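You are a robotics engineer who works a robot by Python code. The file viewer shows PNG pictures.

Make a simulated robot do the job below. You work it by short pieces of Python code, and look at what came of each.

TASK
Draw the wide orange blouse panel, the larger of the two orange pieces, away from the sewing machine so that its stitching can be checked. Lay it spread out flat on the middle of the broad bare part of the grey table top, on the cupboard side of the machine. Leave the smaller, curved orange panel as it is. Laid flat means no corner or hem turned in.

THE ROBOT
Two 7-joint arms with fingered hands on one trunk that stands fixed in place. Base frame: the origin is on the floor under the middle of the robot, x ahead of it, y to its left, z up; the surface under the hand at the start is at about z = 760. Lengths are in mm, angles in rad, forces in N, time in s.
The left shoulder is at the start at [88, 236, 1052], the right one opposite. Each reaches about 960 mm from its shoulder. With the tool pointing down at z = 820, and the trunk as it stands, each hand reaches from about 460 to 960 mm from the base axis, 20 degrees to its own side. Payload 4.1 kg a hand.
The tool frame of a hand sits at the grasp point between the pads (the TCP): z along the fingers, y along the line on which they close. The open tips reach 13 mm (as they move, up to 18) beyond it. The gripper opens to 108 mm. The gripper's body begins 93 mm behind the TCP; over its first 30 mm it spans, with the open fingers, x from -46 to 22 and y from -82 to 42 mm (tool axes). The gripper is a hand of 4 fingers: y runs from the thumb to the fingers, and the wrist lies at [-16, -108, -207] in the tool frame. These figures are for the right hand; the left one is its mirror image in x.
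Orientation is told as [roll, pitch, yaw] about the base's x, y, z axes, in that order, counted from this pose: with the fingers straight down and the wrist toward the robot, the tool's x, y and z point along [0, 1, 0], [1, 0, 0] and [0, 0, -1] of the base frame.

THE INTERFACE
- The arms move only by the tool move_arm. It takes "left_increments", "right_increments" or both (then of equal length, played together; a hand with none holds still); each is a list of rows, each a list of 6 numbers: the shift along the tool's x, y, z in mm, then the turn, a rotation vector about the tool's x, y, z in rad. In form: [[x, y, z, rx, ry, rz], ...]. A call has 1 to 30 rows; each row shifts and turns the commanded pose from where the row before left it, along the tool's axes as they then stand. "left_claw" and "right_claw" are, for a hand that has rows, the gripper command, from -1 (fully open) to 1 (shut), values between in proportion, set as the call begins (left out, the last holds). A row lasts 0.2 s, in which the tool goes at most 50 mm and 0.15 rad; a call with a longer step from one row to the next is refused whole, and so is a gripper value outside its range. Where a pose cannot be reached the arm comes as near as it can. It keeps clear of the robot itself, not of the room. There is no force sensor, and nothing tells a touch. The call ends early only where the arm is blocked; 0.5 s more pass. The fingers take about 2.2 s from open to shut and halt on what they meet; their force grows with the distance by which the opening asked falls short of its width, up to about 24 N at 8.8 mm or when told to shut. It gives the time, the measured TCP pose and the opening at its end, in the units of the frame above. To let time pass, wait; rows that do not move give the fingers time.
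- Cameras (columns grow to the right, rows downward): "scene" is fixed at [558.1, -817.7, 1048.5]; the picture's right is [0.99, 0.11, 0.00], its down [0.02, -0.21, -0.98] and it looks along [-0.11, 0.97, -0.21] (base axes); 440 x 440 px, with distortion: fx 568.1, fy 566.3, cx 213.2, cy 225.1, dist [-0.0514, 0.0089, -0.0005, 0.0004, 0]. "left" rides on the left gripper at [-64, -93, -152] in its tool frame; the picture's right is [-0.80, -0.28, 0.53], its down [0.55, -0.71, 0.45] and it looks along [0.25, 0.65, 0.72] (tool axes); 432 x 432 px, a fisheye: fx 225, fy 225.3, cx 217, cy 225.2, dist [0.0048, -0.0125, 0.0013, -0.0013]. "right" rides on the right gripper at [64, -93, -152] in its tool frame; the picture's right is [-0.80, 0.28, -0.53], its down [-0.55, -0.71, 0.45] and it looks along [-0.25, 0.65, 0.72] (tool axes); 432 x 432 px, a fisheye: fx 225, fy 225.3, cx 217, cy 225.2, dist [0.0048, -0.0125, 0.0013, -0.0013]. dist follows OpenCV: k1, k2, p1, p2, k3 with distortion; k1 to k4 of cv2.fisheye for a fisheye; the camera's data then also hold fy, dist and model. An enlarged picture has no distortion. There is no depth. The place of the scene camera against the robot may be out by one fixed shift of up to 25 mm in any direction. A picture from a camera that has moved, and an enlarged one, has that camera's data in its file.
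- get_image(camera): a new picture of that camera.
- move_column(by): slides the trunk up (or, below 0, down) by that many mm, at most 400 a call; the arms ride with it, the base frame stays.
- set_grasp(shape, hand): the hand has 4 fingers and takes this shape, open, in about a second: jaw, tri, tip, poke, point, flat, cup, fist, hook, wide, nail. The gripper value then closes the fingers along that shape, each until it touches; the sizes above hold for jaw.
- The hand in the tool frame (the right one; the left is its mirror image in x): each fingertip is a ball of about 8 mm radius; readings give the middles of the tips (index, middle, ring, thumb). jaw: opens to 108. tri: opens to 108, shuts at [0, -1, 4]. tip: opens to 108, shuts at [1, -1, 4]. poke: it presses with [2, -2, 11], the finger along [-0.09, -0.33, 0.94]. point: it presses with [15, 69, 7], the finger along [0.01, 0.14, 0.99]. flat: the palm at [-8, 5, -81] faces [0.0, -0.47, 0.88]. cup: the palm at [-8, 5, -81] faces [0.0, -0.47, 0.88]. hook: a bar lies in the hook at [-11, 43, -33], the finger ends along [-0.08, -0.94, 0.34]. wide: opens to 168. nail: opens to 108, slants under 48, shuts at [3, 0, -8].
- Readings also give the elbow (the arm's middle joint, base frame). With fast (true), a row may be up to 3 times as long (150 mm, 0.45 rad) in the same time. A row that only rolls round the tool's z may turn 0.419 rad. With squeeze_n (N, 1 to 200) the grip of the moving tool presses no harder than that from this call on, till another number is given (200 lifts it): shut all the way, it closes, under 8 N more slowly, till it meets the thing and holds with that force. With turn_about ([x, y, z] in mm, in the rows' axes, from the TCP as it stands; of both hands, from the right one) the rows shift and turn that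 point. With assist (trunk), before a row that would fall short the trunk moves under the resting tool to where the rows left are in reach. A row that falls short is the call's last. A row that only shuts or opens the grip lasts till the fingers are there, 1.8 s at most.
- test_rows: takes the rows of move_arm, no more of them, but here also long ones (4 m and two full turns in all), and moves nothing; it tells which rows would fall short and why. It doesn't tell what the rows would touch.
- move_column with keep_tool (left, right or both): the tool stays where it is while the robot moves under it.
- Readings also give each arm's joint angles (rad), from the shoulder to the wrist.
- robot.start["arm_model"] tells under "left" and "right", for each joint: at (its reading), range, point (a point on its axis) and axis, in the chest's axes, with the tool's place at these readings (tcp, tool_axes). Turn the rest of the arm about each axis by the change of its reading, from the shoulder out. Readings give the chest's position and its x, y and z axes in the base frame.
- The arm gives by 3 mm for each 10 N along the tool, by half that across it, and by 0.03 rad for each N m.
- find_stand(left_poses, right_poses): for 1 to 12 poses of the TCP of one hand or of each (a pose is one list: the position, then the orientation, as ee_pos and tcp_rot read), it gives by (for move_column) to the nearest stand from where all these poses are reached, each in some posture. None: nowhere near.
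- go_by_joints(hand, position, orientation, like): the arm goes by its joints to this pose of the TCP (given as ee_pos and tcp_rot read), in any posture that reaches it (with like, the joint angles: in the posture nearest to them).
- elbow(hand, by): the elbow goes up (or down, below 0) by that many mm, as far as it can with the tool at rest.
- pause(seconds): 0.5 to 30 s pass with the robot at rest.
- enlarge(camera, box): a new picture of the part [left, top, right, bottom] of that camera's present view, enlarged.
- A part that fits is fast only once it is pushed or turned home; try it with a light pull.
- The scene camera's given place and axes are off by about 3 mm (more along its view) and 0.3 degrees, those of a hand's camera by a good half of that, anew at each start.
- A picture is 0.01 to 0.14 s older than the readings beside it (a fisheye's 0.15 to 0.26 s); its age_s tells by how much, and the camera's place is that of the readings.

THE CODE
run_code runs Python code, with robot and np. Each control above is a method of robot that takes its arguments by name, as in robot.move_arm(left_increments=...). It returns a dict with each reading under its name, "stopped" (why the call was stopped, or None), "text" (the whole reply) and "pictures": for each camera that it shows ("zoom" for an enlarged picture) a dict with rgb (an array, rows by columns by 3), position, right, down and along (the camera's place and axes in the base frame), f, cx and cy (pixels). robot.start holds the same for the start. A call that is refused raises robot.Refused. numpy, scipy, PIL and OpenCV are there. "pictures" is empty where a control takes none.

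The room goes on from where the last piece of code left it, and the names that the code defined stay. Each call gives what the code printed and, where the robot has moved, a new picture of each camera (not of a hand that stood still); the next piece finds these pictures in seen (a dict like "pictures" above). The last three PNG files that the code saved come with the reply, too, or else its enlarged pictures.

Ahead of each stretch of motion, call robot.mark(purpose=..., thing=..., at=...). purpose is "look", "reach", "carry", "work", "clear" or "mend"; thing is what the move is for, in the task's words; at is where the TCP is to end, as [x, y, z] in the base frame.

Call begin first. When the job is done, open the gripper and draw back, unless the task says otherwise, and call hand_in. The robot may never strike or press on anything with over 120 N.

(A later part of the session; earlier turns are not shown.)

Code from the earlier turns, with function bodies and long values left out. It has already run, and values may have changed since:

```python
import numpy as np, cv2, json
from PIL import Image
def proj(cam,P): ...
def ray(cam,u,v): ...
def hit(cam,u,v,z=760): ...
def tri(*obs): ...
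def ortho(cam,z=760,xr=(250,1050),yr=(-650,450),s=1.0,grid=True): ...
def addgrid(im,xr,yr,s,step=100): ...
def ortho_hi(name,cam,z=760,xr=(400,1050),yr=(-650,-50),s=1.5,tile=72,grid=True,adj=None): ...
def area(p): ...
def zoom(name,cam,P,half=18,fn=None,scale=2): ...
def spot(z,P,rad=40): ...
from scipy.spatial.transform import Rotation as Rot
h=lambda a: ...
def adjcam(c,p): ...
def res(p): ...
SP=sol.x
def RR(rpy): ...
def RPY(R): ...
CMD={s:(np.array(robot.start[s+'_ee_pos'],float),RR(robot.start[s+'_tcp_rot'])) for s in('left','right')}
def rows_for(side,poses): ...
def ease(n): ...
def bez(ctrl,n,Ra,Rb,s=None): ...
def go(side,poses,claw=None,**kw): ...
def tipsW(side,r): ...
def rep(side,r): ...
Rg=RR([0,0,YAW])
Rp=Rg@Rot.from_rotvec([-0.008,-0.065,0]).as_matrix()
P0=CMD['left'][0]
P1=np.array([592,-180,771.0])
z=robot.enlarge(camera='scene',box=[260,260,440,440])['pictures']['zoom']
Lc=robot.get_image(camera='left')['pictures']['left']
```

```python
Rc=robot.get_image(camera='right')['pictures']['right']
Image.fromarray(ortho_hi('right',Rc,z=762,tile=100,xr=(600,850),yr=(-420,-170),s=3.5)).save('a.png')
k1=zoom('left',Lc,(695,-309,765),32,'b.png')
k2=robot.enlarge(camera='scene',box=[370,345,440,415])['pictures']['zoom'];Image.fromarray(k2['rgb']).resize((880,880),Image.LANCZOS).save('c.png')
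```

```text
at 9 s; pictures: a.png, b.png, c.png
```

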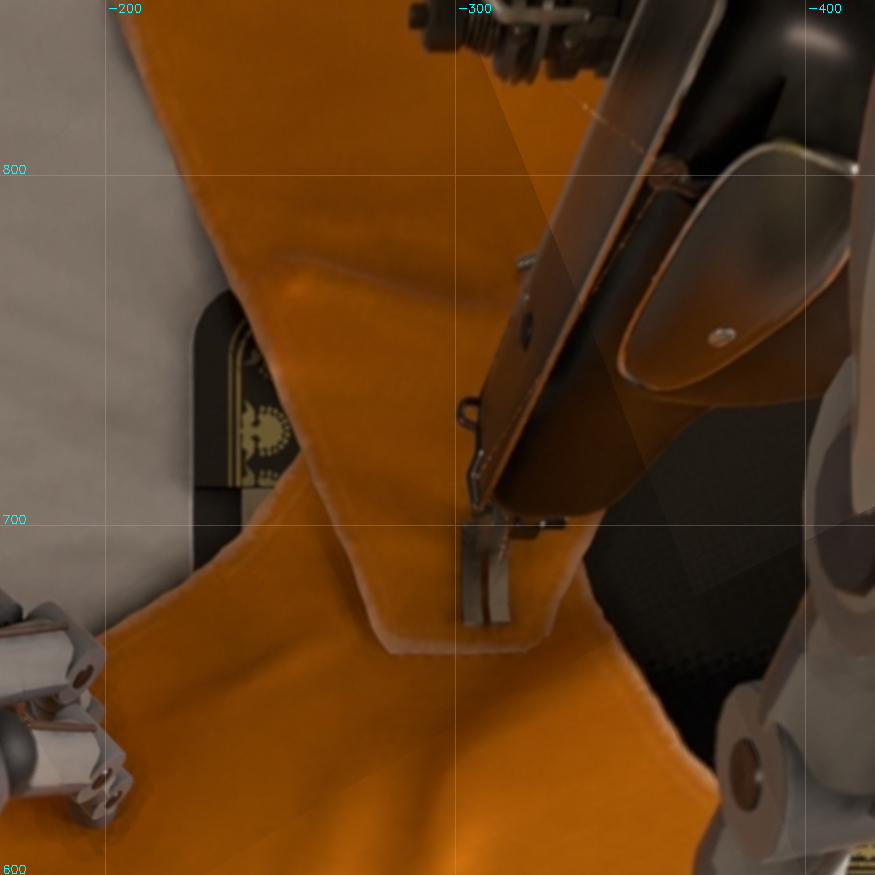

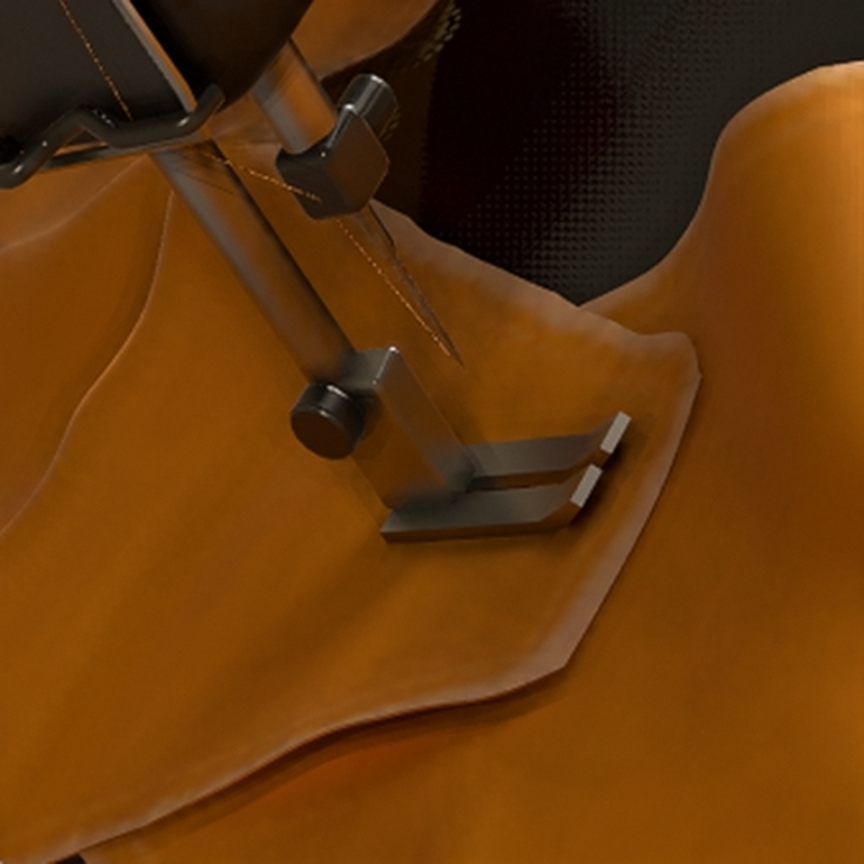

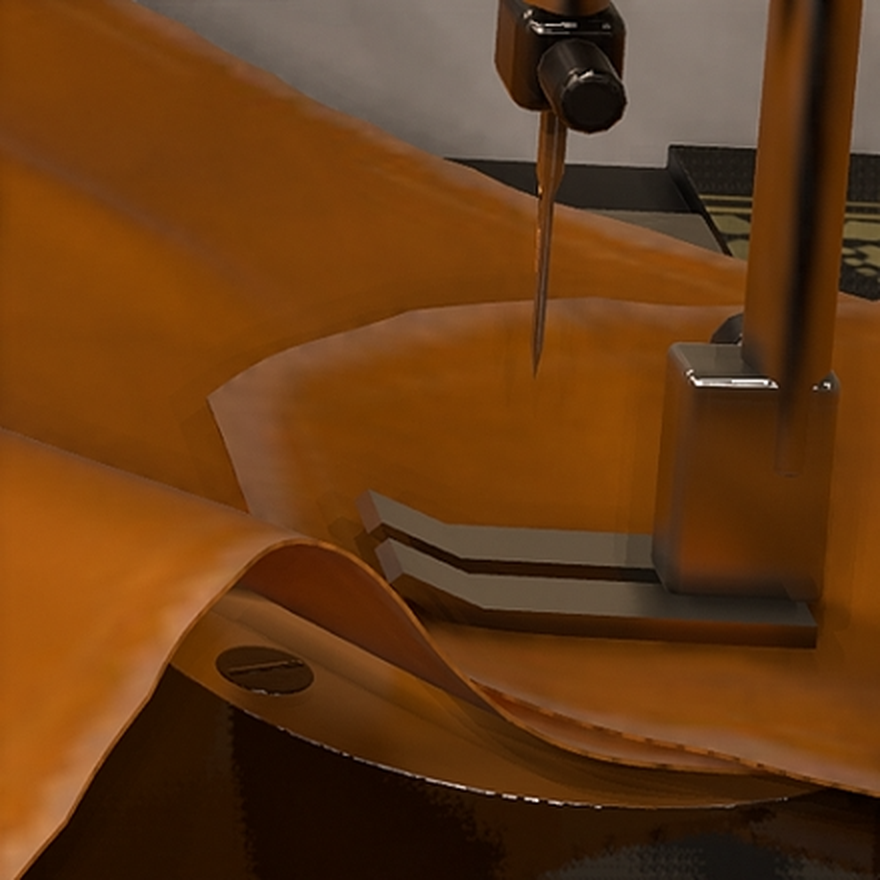

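```python
k2A=adjcam(k2,SP)
m1=zoom('right',Rc,(700,-265,762),24,'a.png')
r=robot.pause(seconds=2);rep('left',r)
k3=robot.enlarge(camera='scene',box=[370,345,440,415])['pictures']['zoom'];Image.fromarray(k3['rgb']).resize((880,880),Image.LANCZOS).save('b.png')
```

```text
t 10.7 stopped None pos [589.8, -154.6, 772.8] err [0.  0.4 4.8] rot [-0.066, -0.014, -0.751] cmd [-0.065 -0.008 -0.75 ] gap 72.9
 tips tool [[-8.5, 42.6, 4.6], [8.9, 49.9, 4.4], [27.5, 39.8, 0.4], [3.8, -42.4, 3.4]] 
 tips base [[615.0, -190.1, 769.4], [632.2, -182.4, 768.5], [637.6, -161.7, 771.1], [561.3, -123.1, 768.6]]
at 11 s; pictures: scene, left, a.png, b.png
```

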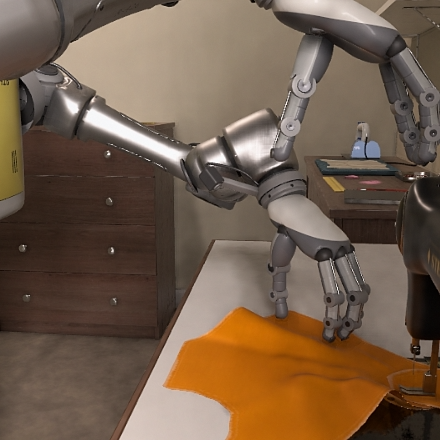

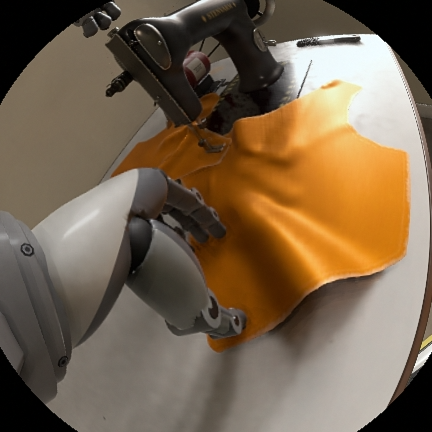

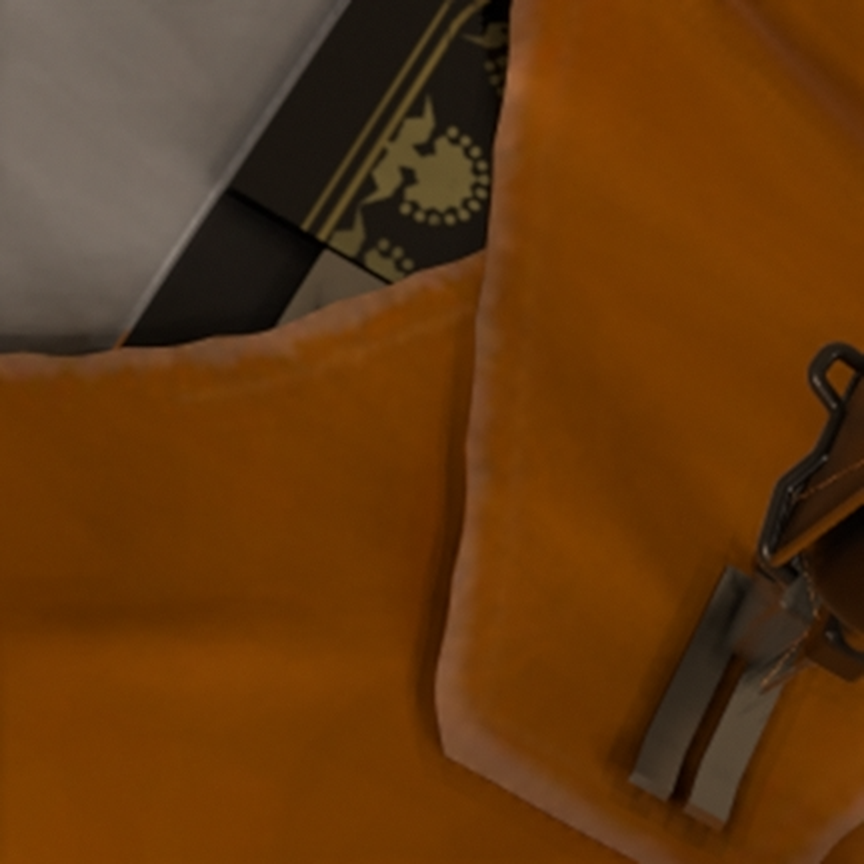

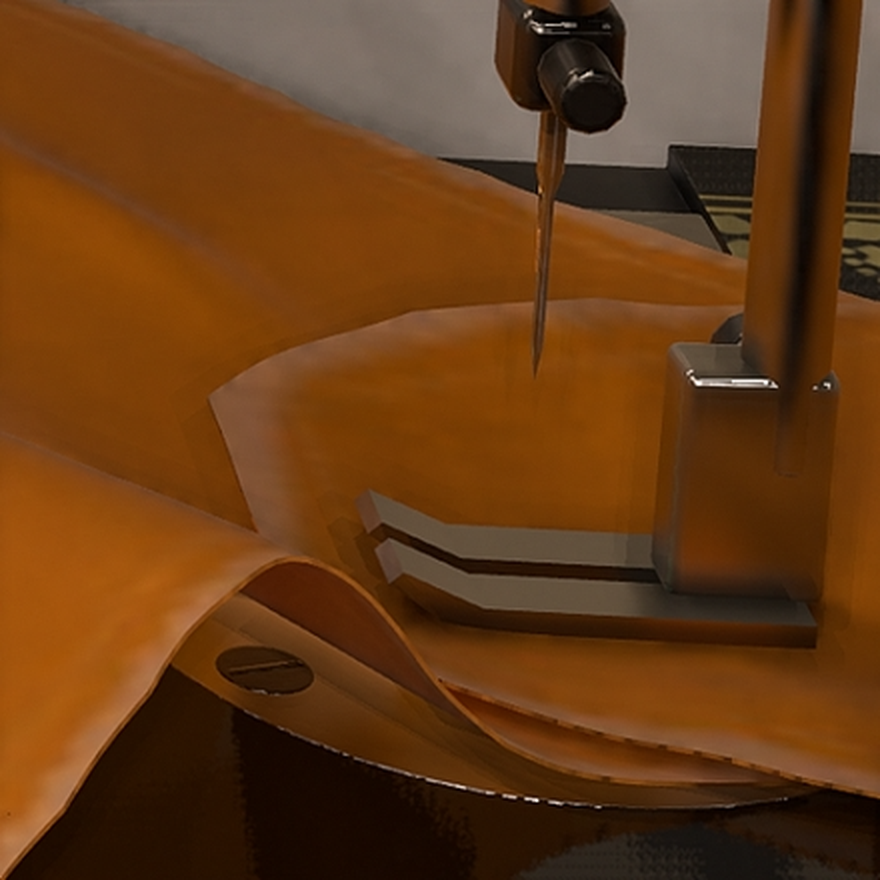

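```python
print('bed notch top',tri((m1,h(230),h(186)),(k2A,h(670),h(147))))
print('plate corner',tri((m1,h(326),h(246)),(k2A,h(708),h(214))))
print('toe R',tri((m1,h(722),h(830)),(k2A,h(389),h(585))))
print('toe L',tri((m1,h(629),h(780)),(k2A,h(360),h(501))))
for nm,(u,v) in dict(heelbot=(816,648),heeltop=(816,622),solefront=(470,630)).items():
    d=ray(k2A,h(u),h(v));o=k2A['position'];print(nm,(o+d*(-315.4-o[1])/d[1]).round(1))
for zz in (758,759,760,761): print(zz,'screw',hit(k2A,h(265),h(670),zz).round(1),'plate edge',hit(k2A,h(600),h(806),zz).round(1))
Lc=seen['left'] if 'left' in seen else Lc
Lc=robot.get_image(camera='left')['pictures']['left']
k4=zoom('left',Lc,(730,-315,820),50,'a.png')
k5=robot.enlarge(camera='scene',box=[330,160,440,400])['pictures']['zoom'];Image.fromarray(k5['rgb']).resize((880,880),Image.LANCZOS).save('b.png')
Rc=robot.get_image(camera='right')['pictures']['right']
k6=robot.enlarge(camera='right',box=[30,230,260,432])['pictures']['zoom'];Image.fromarray(k6['rgb']).resize((864,864),Image.LANCZOS).save('c.png')
```

```text
bed notch top (array([ 712.2, -225.9,  761. ]), array([0.6, 0.6]))
plate corner (array([ 712. , -239.5,  761.1]), array([0.8, 0.8]))
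toe R (array([ 670.6, -315.2,  765.3]), array([0.5, 0.5]))
toe L (array([ 670.8, -302.3,  765.2]), array([0.9, 0.9]))
heelbot [ 701.9 -315.4  762.4]
heeltop [ 701.8 -315.4  764.5]
solefront [ 677.1 -315.4  762.3]
758 screw [ 662.6 -315.1  758. ] plate edge [ 682.9 -332.3  758. ]
759 screw [ 662.2 -317.   759. ] plate edge [ 682.5 -334.1  759. ]
760 screw [ 661.8 -318.9  760. ] plate edge [ 682.  -335.8  760. ]
761 screw [ 661.4 -320.7  761. ] plate edge [ 681.5 -337.6  761. ]
at 11 s; pictures: a.png, b.png, c.png
```

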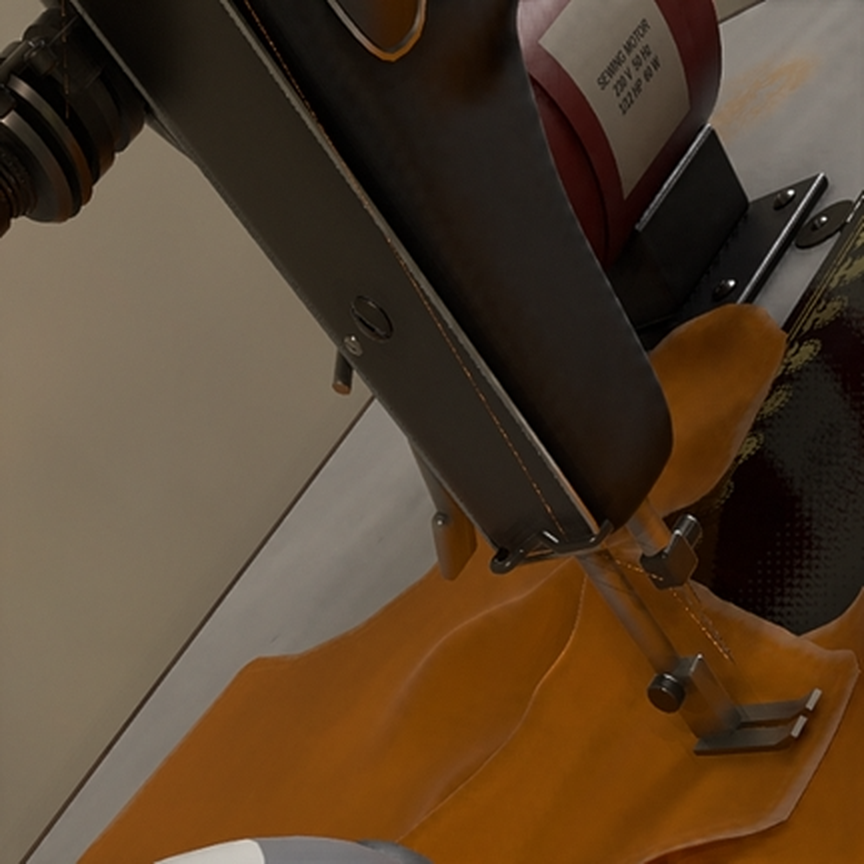

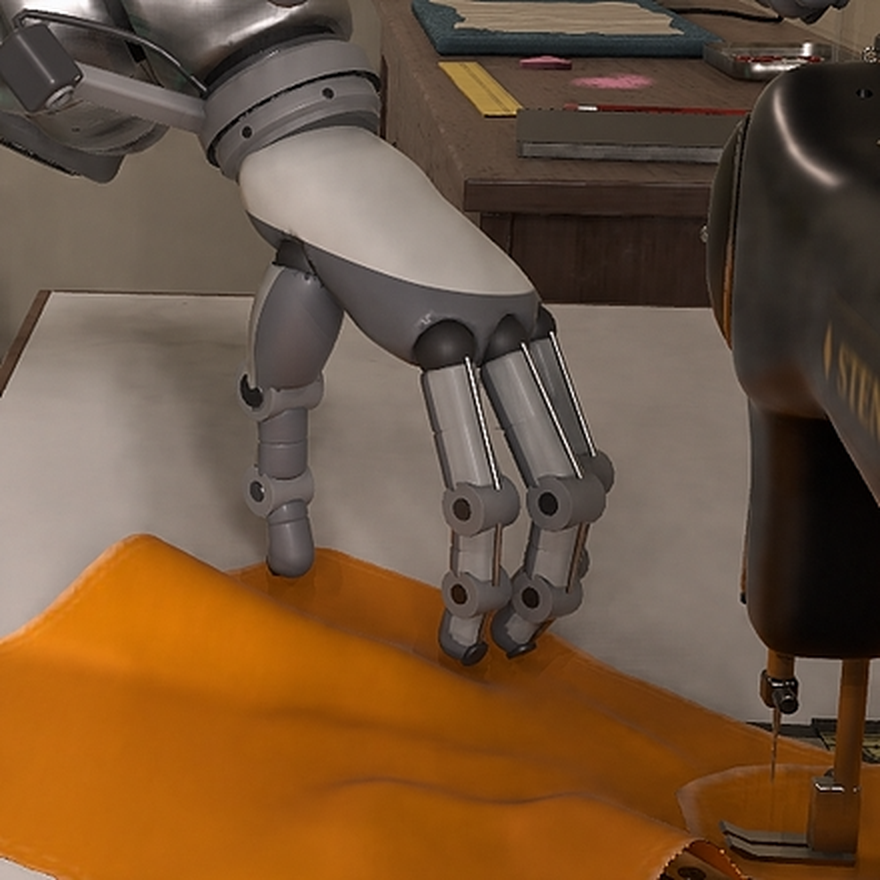

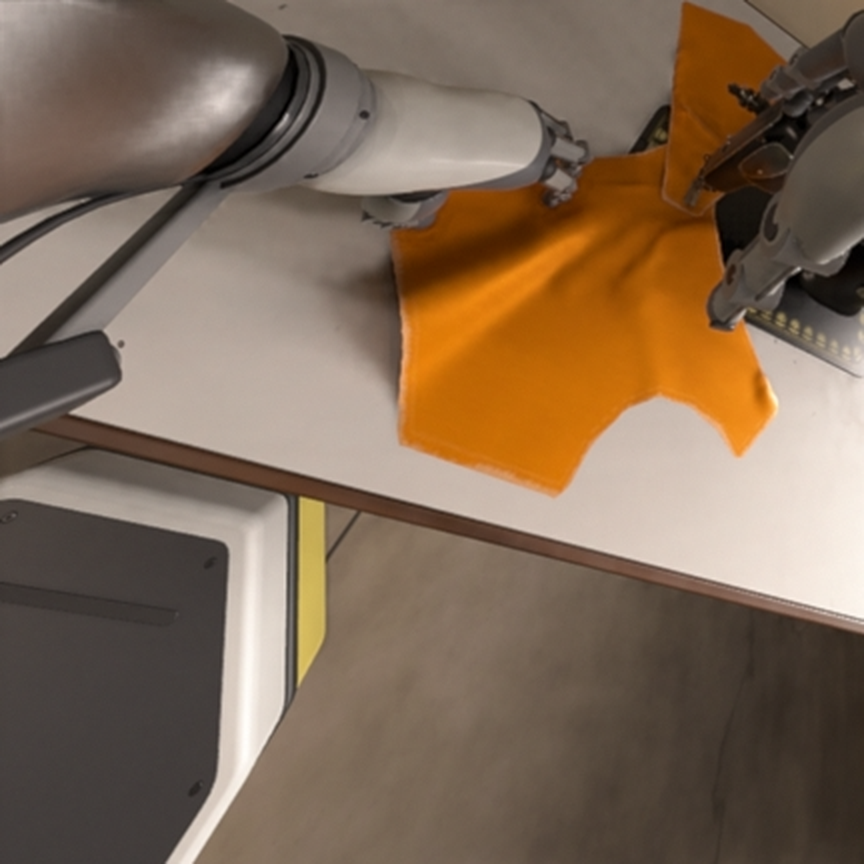

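```python
def line(side,P1,n,R=None,s=None):
    P0,Ra=CMD[side];return bez([P0,P1],n,Ra,Ra if R is None else R,s)
robot.mark(purpose='work',thing='wide orange blouse panel',at=[581,-135,768])
r=go('left',line('left',(581,-135,767.5),6))
def footlook():
    global Rc
    k=robot.enlarge(camera='scene',box=[350,325,440,415])['pictures']['zoom'];Image.fromarray(k['rgb']).resize((880,880),Image.LANCZOS).save('a.png')
    Rc=robot.get_image(camera='right')['pictures']['right']
    Image.fromarray(ortho_hi('right',Rc,z=762,tile=130,xr=(410,850),yr=(-500,-60),s=2)).save('b.png')
footlook()
```

```text
t 12.0 stopped None pos [581.4, -137.0, 773.2] err [ 0.4 -2.   5.7] rot [-0.066, -0.017, -0.752] cmd [-0.065 -0.008 -0.75 ] gap 71.8
 tips tool [[-8.5, 42.6, 4.6], [9.1, 48.6, 3.7], [27.0, 39.0, -0.2], [4.1, -40.8, 2.2]] 
 tips base [[606.6, -172.6, 769.9], [623.0, -163.8, 769.7], [628.3, -144.0, 772.3], [554.3, -106.3, 770.0]]
at 12 s; pictures: scene, left, a.png, b.png
```

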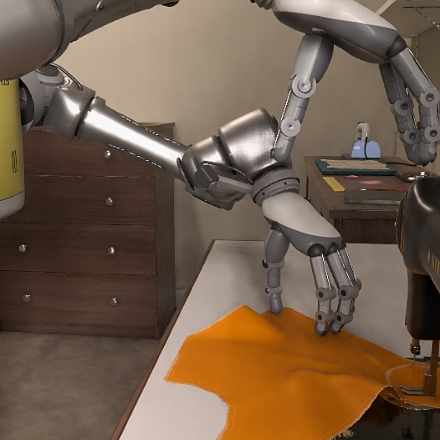

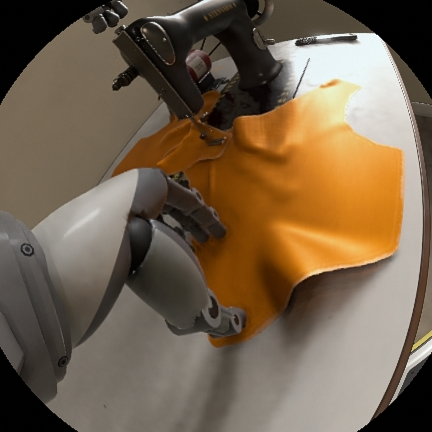

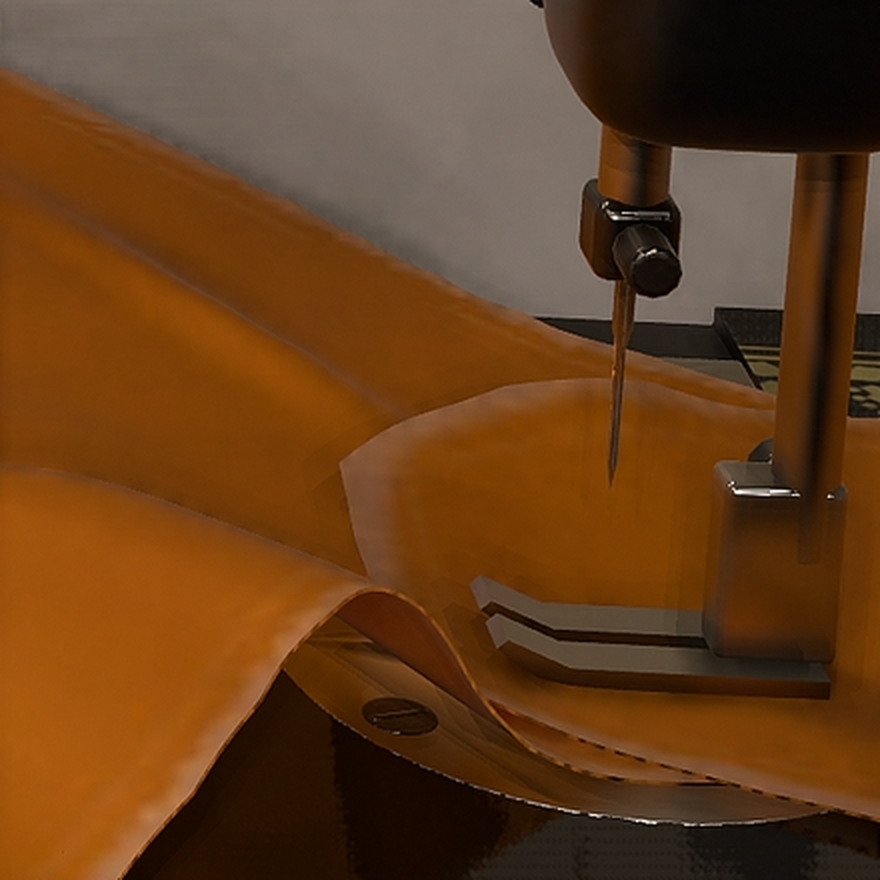

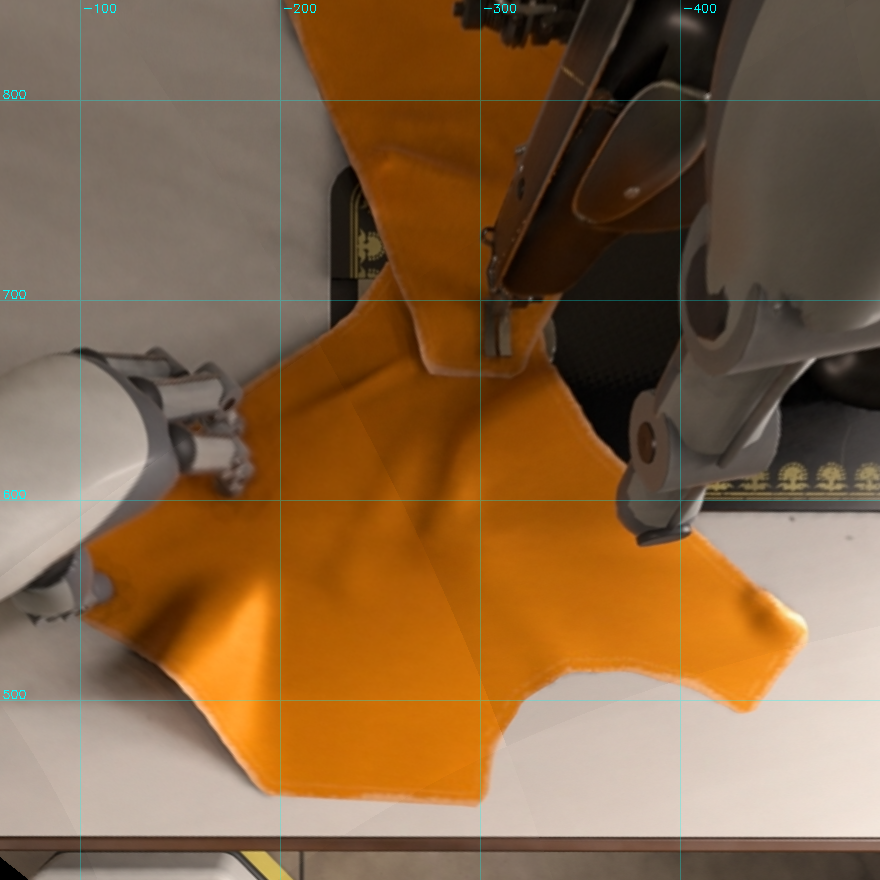

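```python
robot.mark(purpose='work',thing='wide orange blouse panel',at=[574,-116,768])
r=go('left',line('left',(574.5,-116,767.5),7))
footlook()
```

```text
t 13.6 stopped None pos [575.2, -117.1, 774.0] err [ 0.7 -1.1  6.5] rot [-0.066, -0.015, -0.752] cmd [-0.065 -0.008 -0.75 ] gap 71.2
 tips tool [[-8.5, 42.6, 4.6], [9.1, 48.6, 3.7], [27.0, 39.0, -0.2], [4.7, -39.1, 2.0]] 
 tips base [[600.4, -152.7, 770.6], [616.8, -143.9, 770.4], [622.1, -124.1, 773.0], [549.8, -87.1, 771.1]]
at 14 s; pictures: scene, left, a.png, b.png
```

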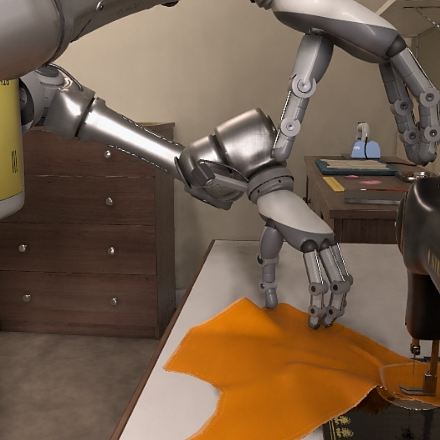

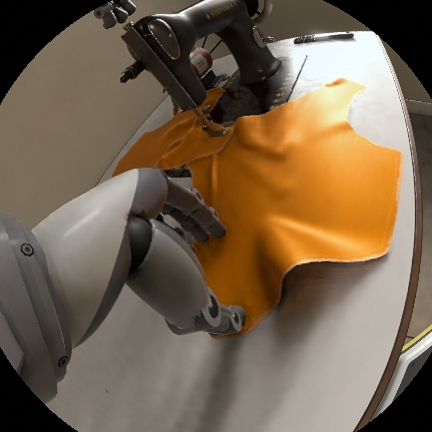

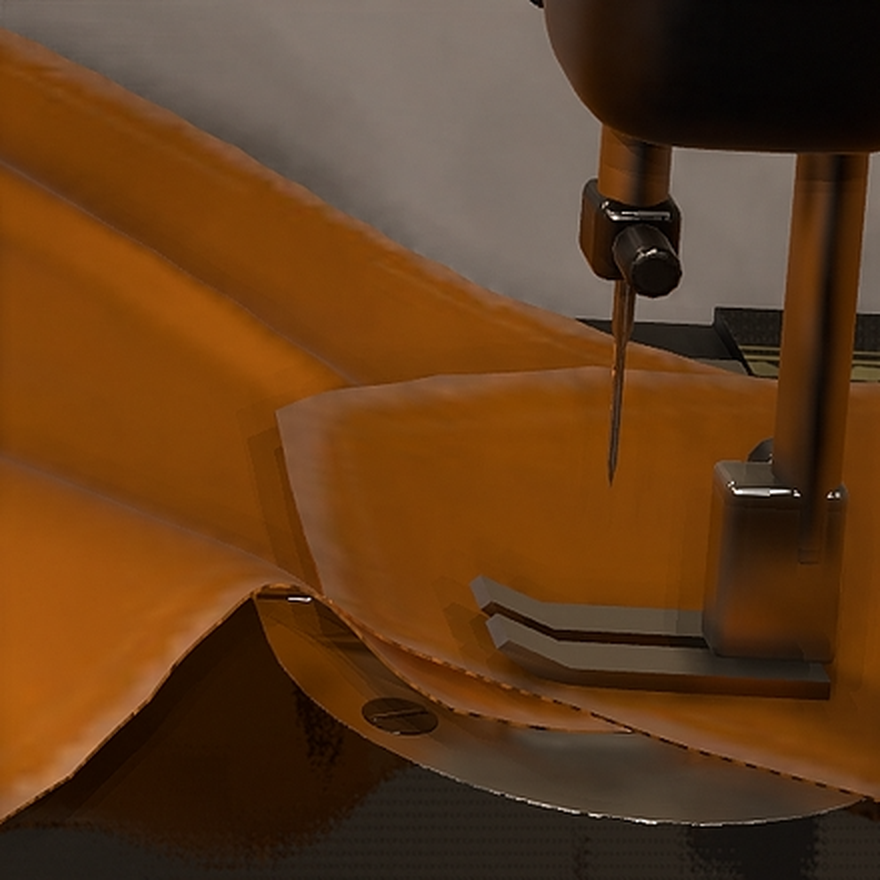

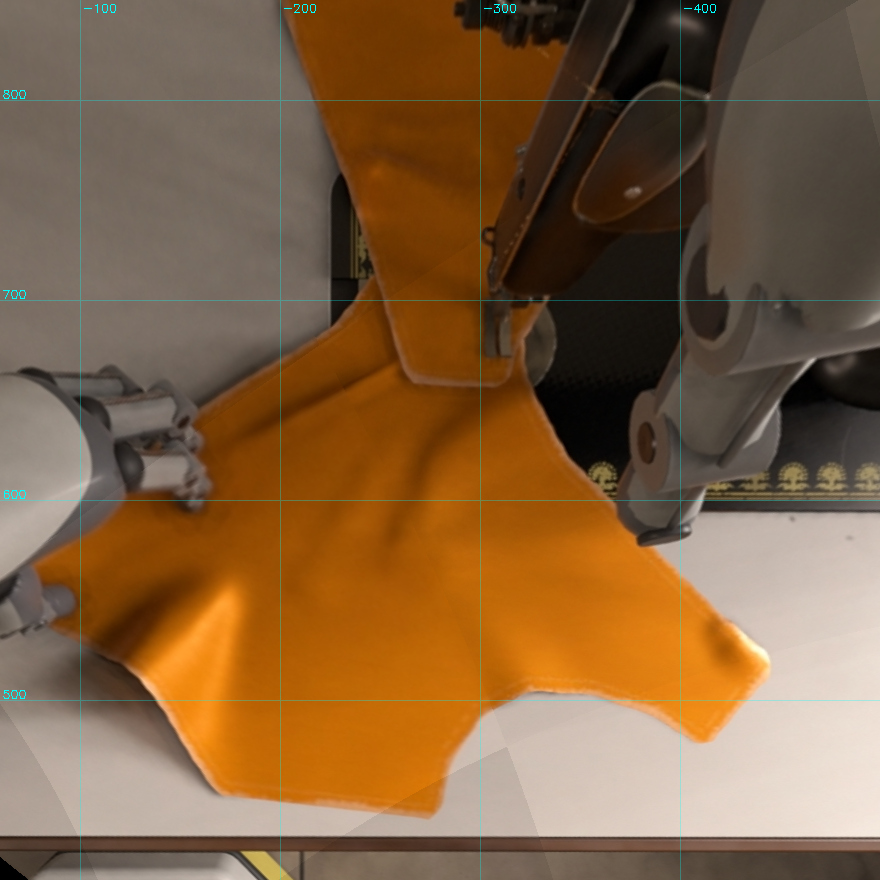

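```python
z=robot.enlarge(camera='scene',box=[240,255,370,385])['pictures']['zoom'];Image.fromarray(z['rgb']).resize((880,880),Image.LANCZOS).save('a.png')
Lc=robot.get_image(camera='left')['pictures']['left']
Image.fromarray(ortho_hi('left',Lc,z=761,tile=150,xr=(420,820),yr=(-400,0),s=2.2)).save('b.png')
zoom('left',Lc,(695,-300,765),30,'c.png');
```

```text
at 14 s; pictures: a.png, b.png, c.png
```

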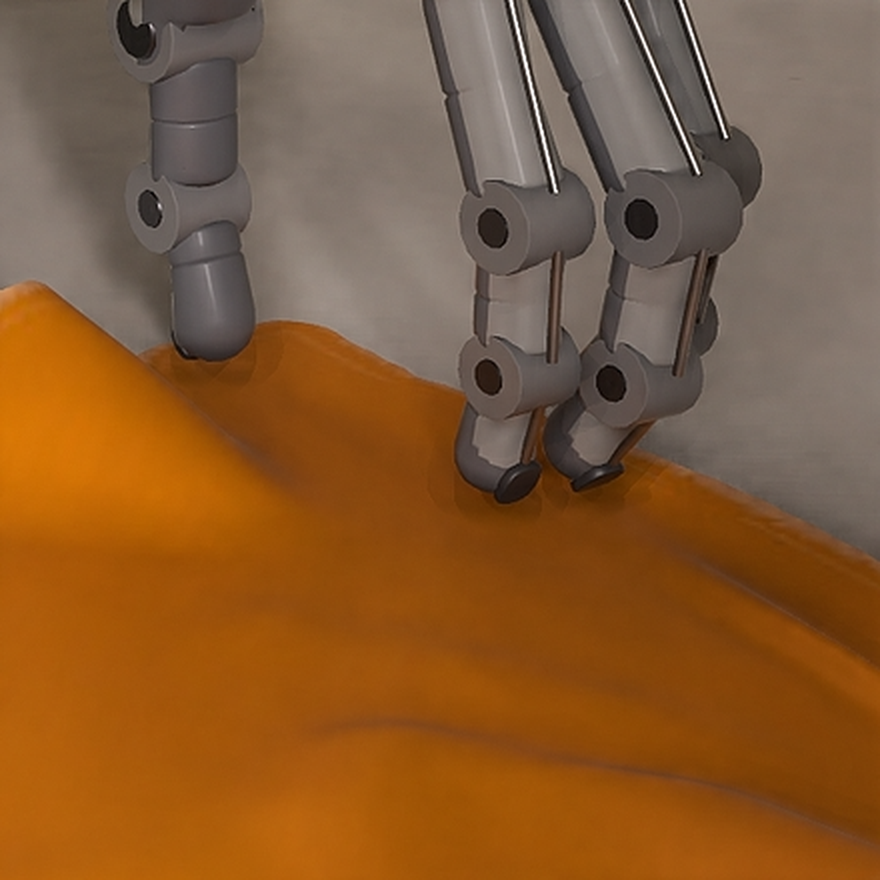

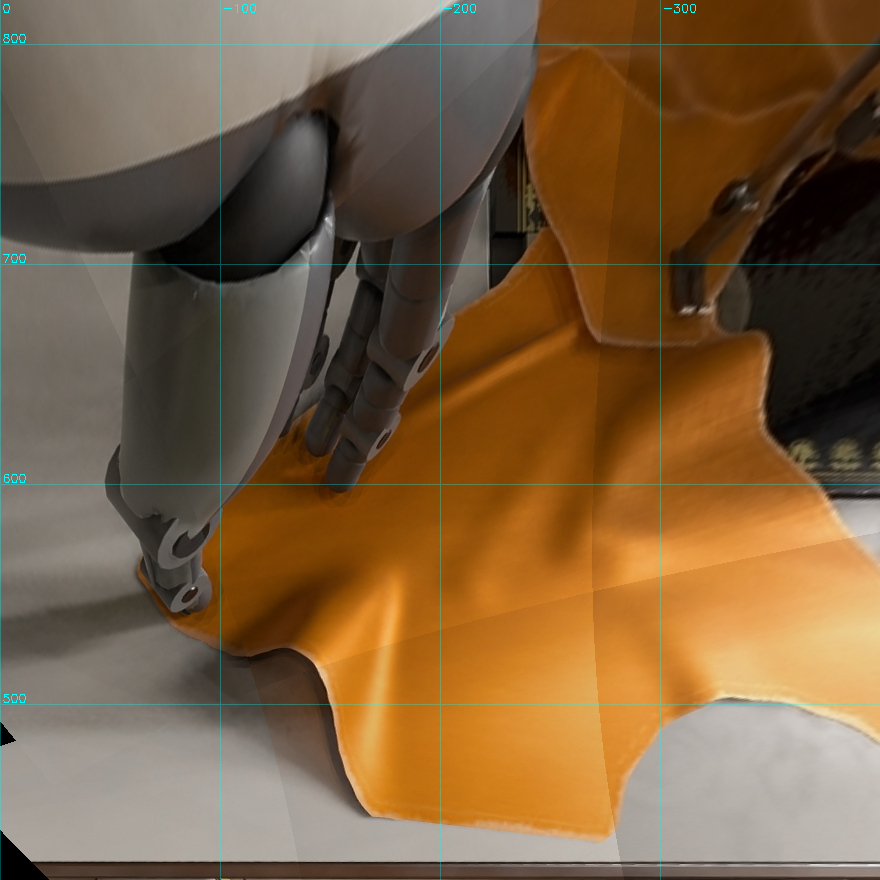

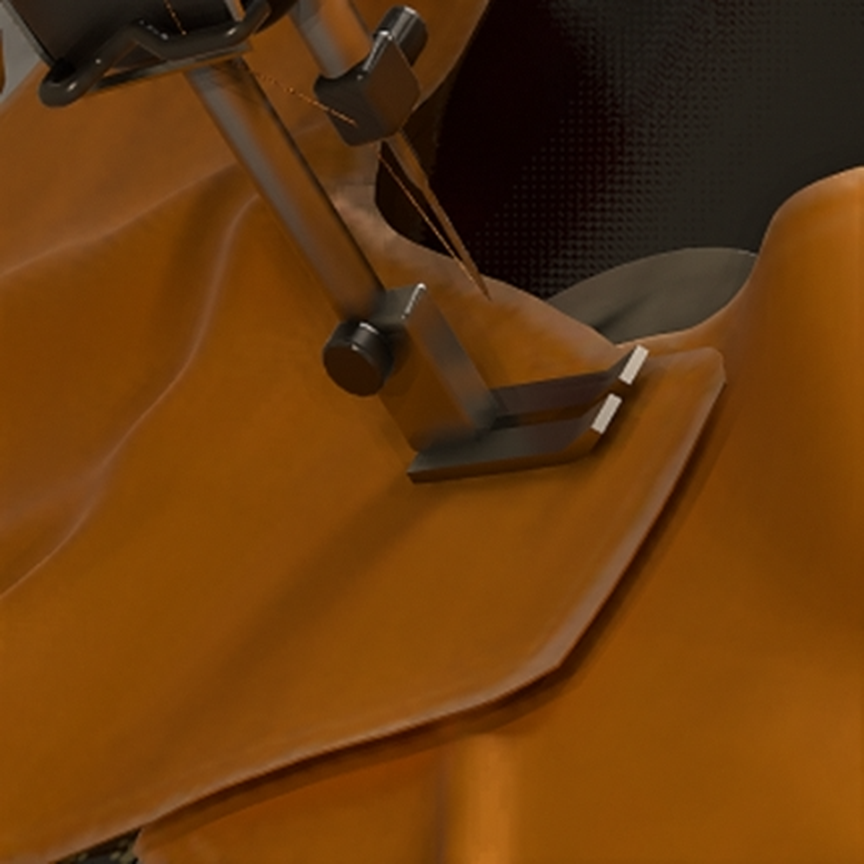

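```python
Rp2=Rp@Rot.from_rotvec([-0.014,0,0]).as_matrix()
robot.mark(purpose='work',thing='wide orange blouse panel',at=[568,-92,768])
Pa=CMD['left'][0]
ps=[(p,Rp2) for p,_ in line('left',(568,-92,767.5),8)]
r=go('left',ps)
footlook()
```

```text
t 15.7 stopped None pos [566.1, -92.6, 772.6] err [-1.9 -0.6  5.1] rot [-0.063, -0.021, -0.749] cmd [-0.065 -0.022 -0.749] gap 56.7
 tips tool [[-7.4, 37.3, 4.8], [9.4, 38.6, 4.2], [26.6, 33.2, 0.1], [2.8, -33.0, 1.7]] 
 tips base [[588.2, -123.7, 769.1], [600.6, -112.3, 768.6], [608.5, -95.8, 771.5], [543.8, -68.2, 770.0]]
at 16 s; pictures: scene, left, a.png, b.png
```

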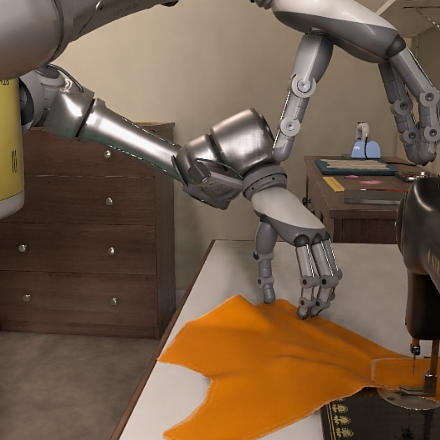

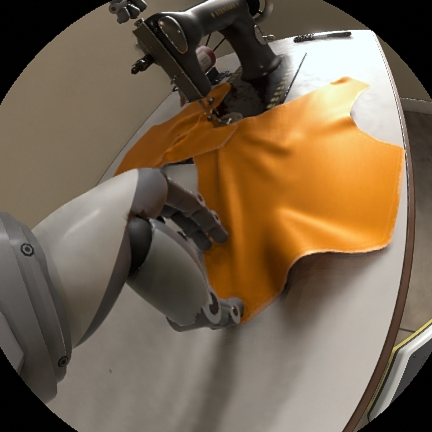

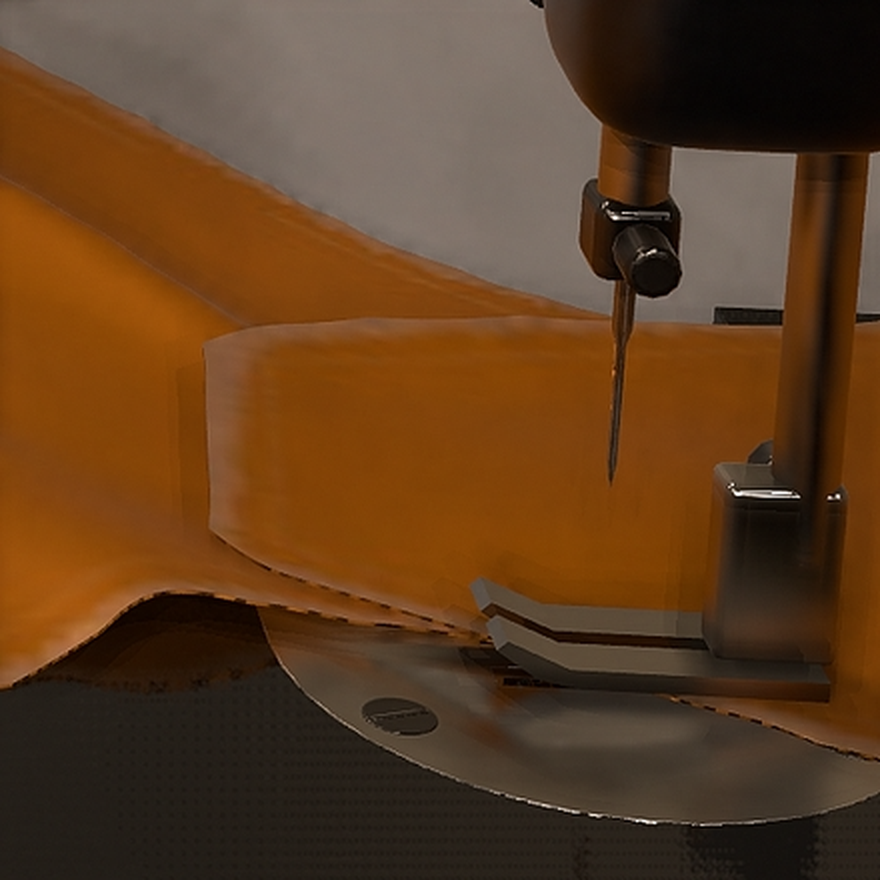

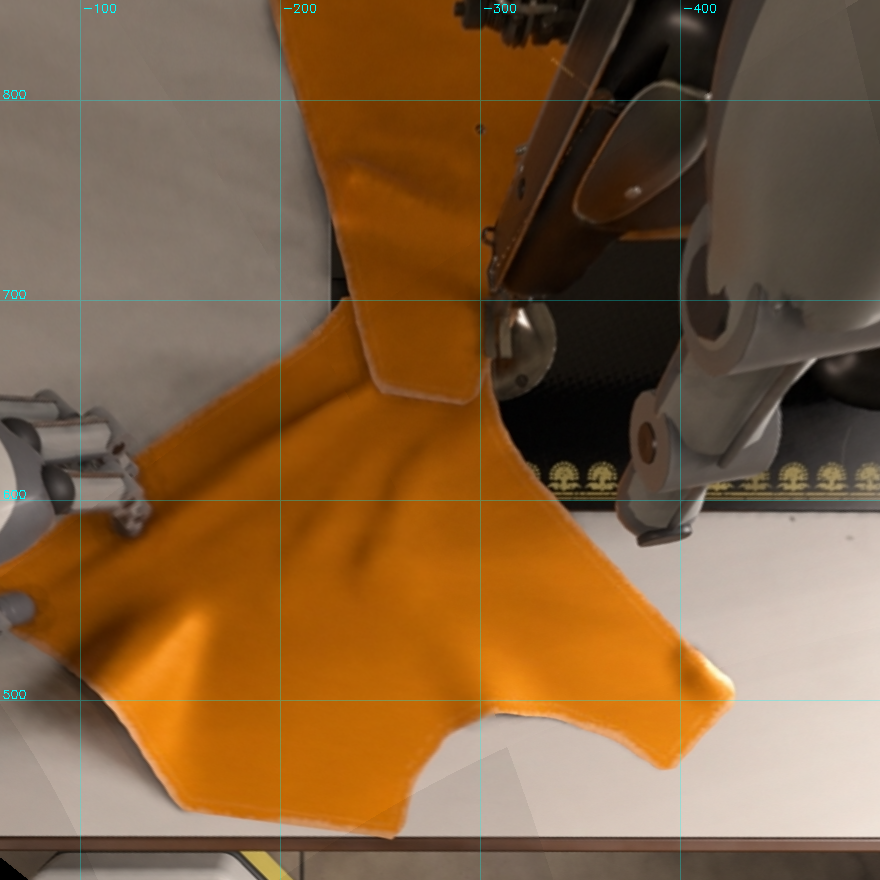

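```python
robot.mark(purpose='work',thing='wide orange blouse panel',at=[569,-77,768])
r=go('left',line('left',(569,-77,767.5),5))
footlook()
z=robot.enlarge(camera='scene',box=[220,245,350,375])['pictures']['zoom'];Image.fromarray(z['rgb']).resize((880,880),Image.LANCZOS).save('c.png')
```

```text
t 17.1 stopped None pos [567.5, -77.7, 773.1] err [-1.5 -0.7  5.6] rot [-0.063, -0.021, -0.747] cmd [-0.065 -0.022 -0.749] gap 51.3
 tips tool [[-9.4, 33.0, 4.3], [10.0, 36.6, 3.4], [26.5, 29.3, -0.6], [2.3, -29.0, 2.2]] 
 tips base [[585.2, -107.3, 770.1], [601.0, -95.5, 769.8], [607.0, -78.2, 772.6], [547.7, -56.5, 770.2]]
at 17 s; pictures: scene, left, a.png, b.png, c.png
```

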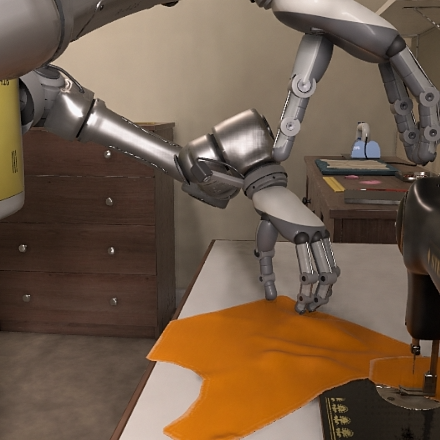

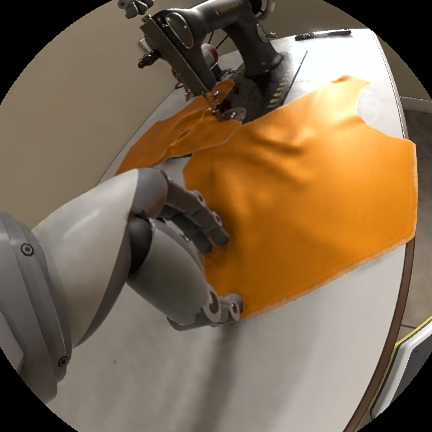

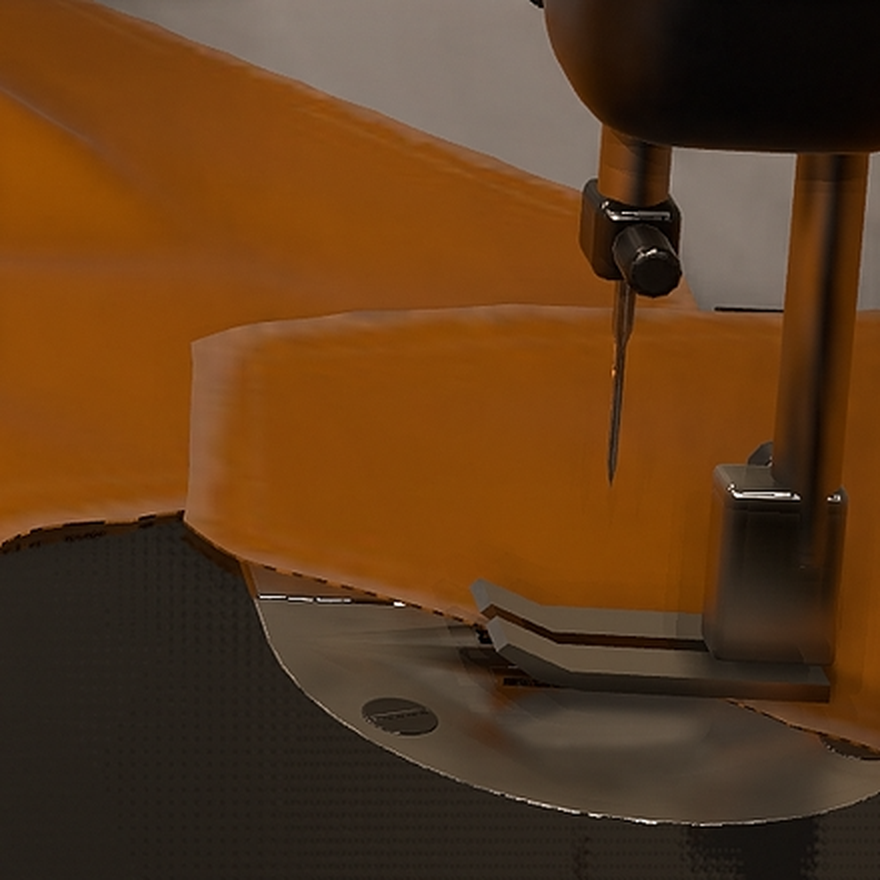

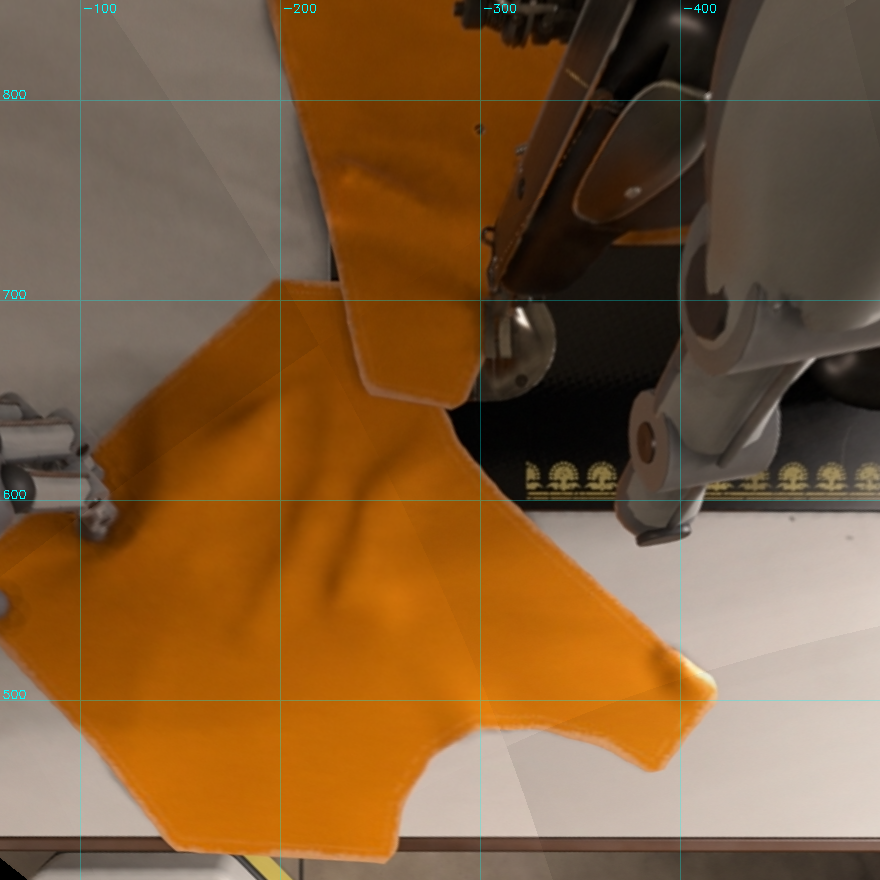

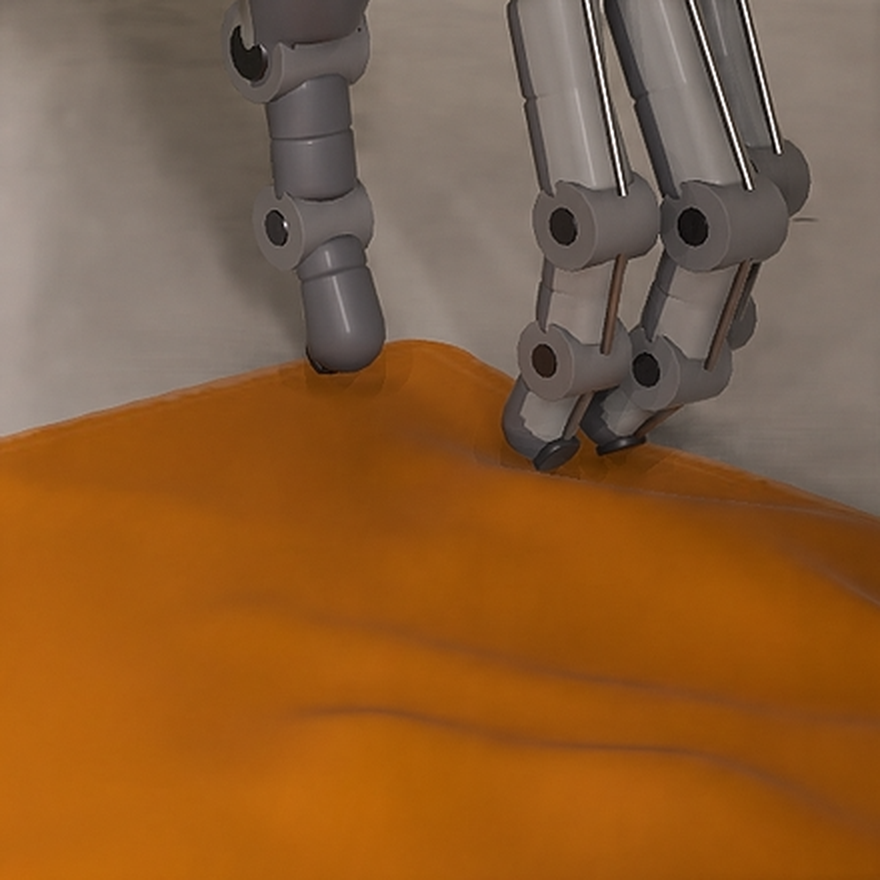

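```python
Lc=robot.get_image(camera='left')['pictures']['left']
Image.fromarray(ortho_hi('left',Lc,z=761,tile=150,xr=(400,1020),yr=(-560,40),s=1.5)).save('a.png')
Image.fromarray(ortho_hi('right',Rc,z=761,tile=130,xr=(400,1020),yr=(-560,40),s=1.5)).save('b.png')
zsA=adjcam(robot.enlarge(camera='scene',box=[220,245,350,375])['pictures']['zoom'],SP)
print(hit(zsA,h(420),h(340),759.5),hit(zsA,h(470),h(355),759.5),hit(zsA,h(300),h(368),759.5))
```

```text
[562.89188601 -35.07297671 759.5       ] [573.23306497 -43.55635901 759.5       ] [538.28024031 -55.51474778 759.5       ]
at 17 s; pictures: a.png, b.png
```

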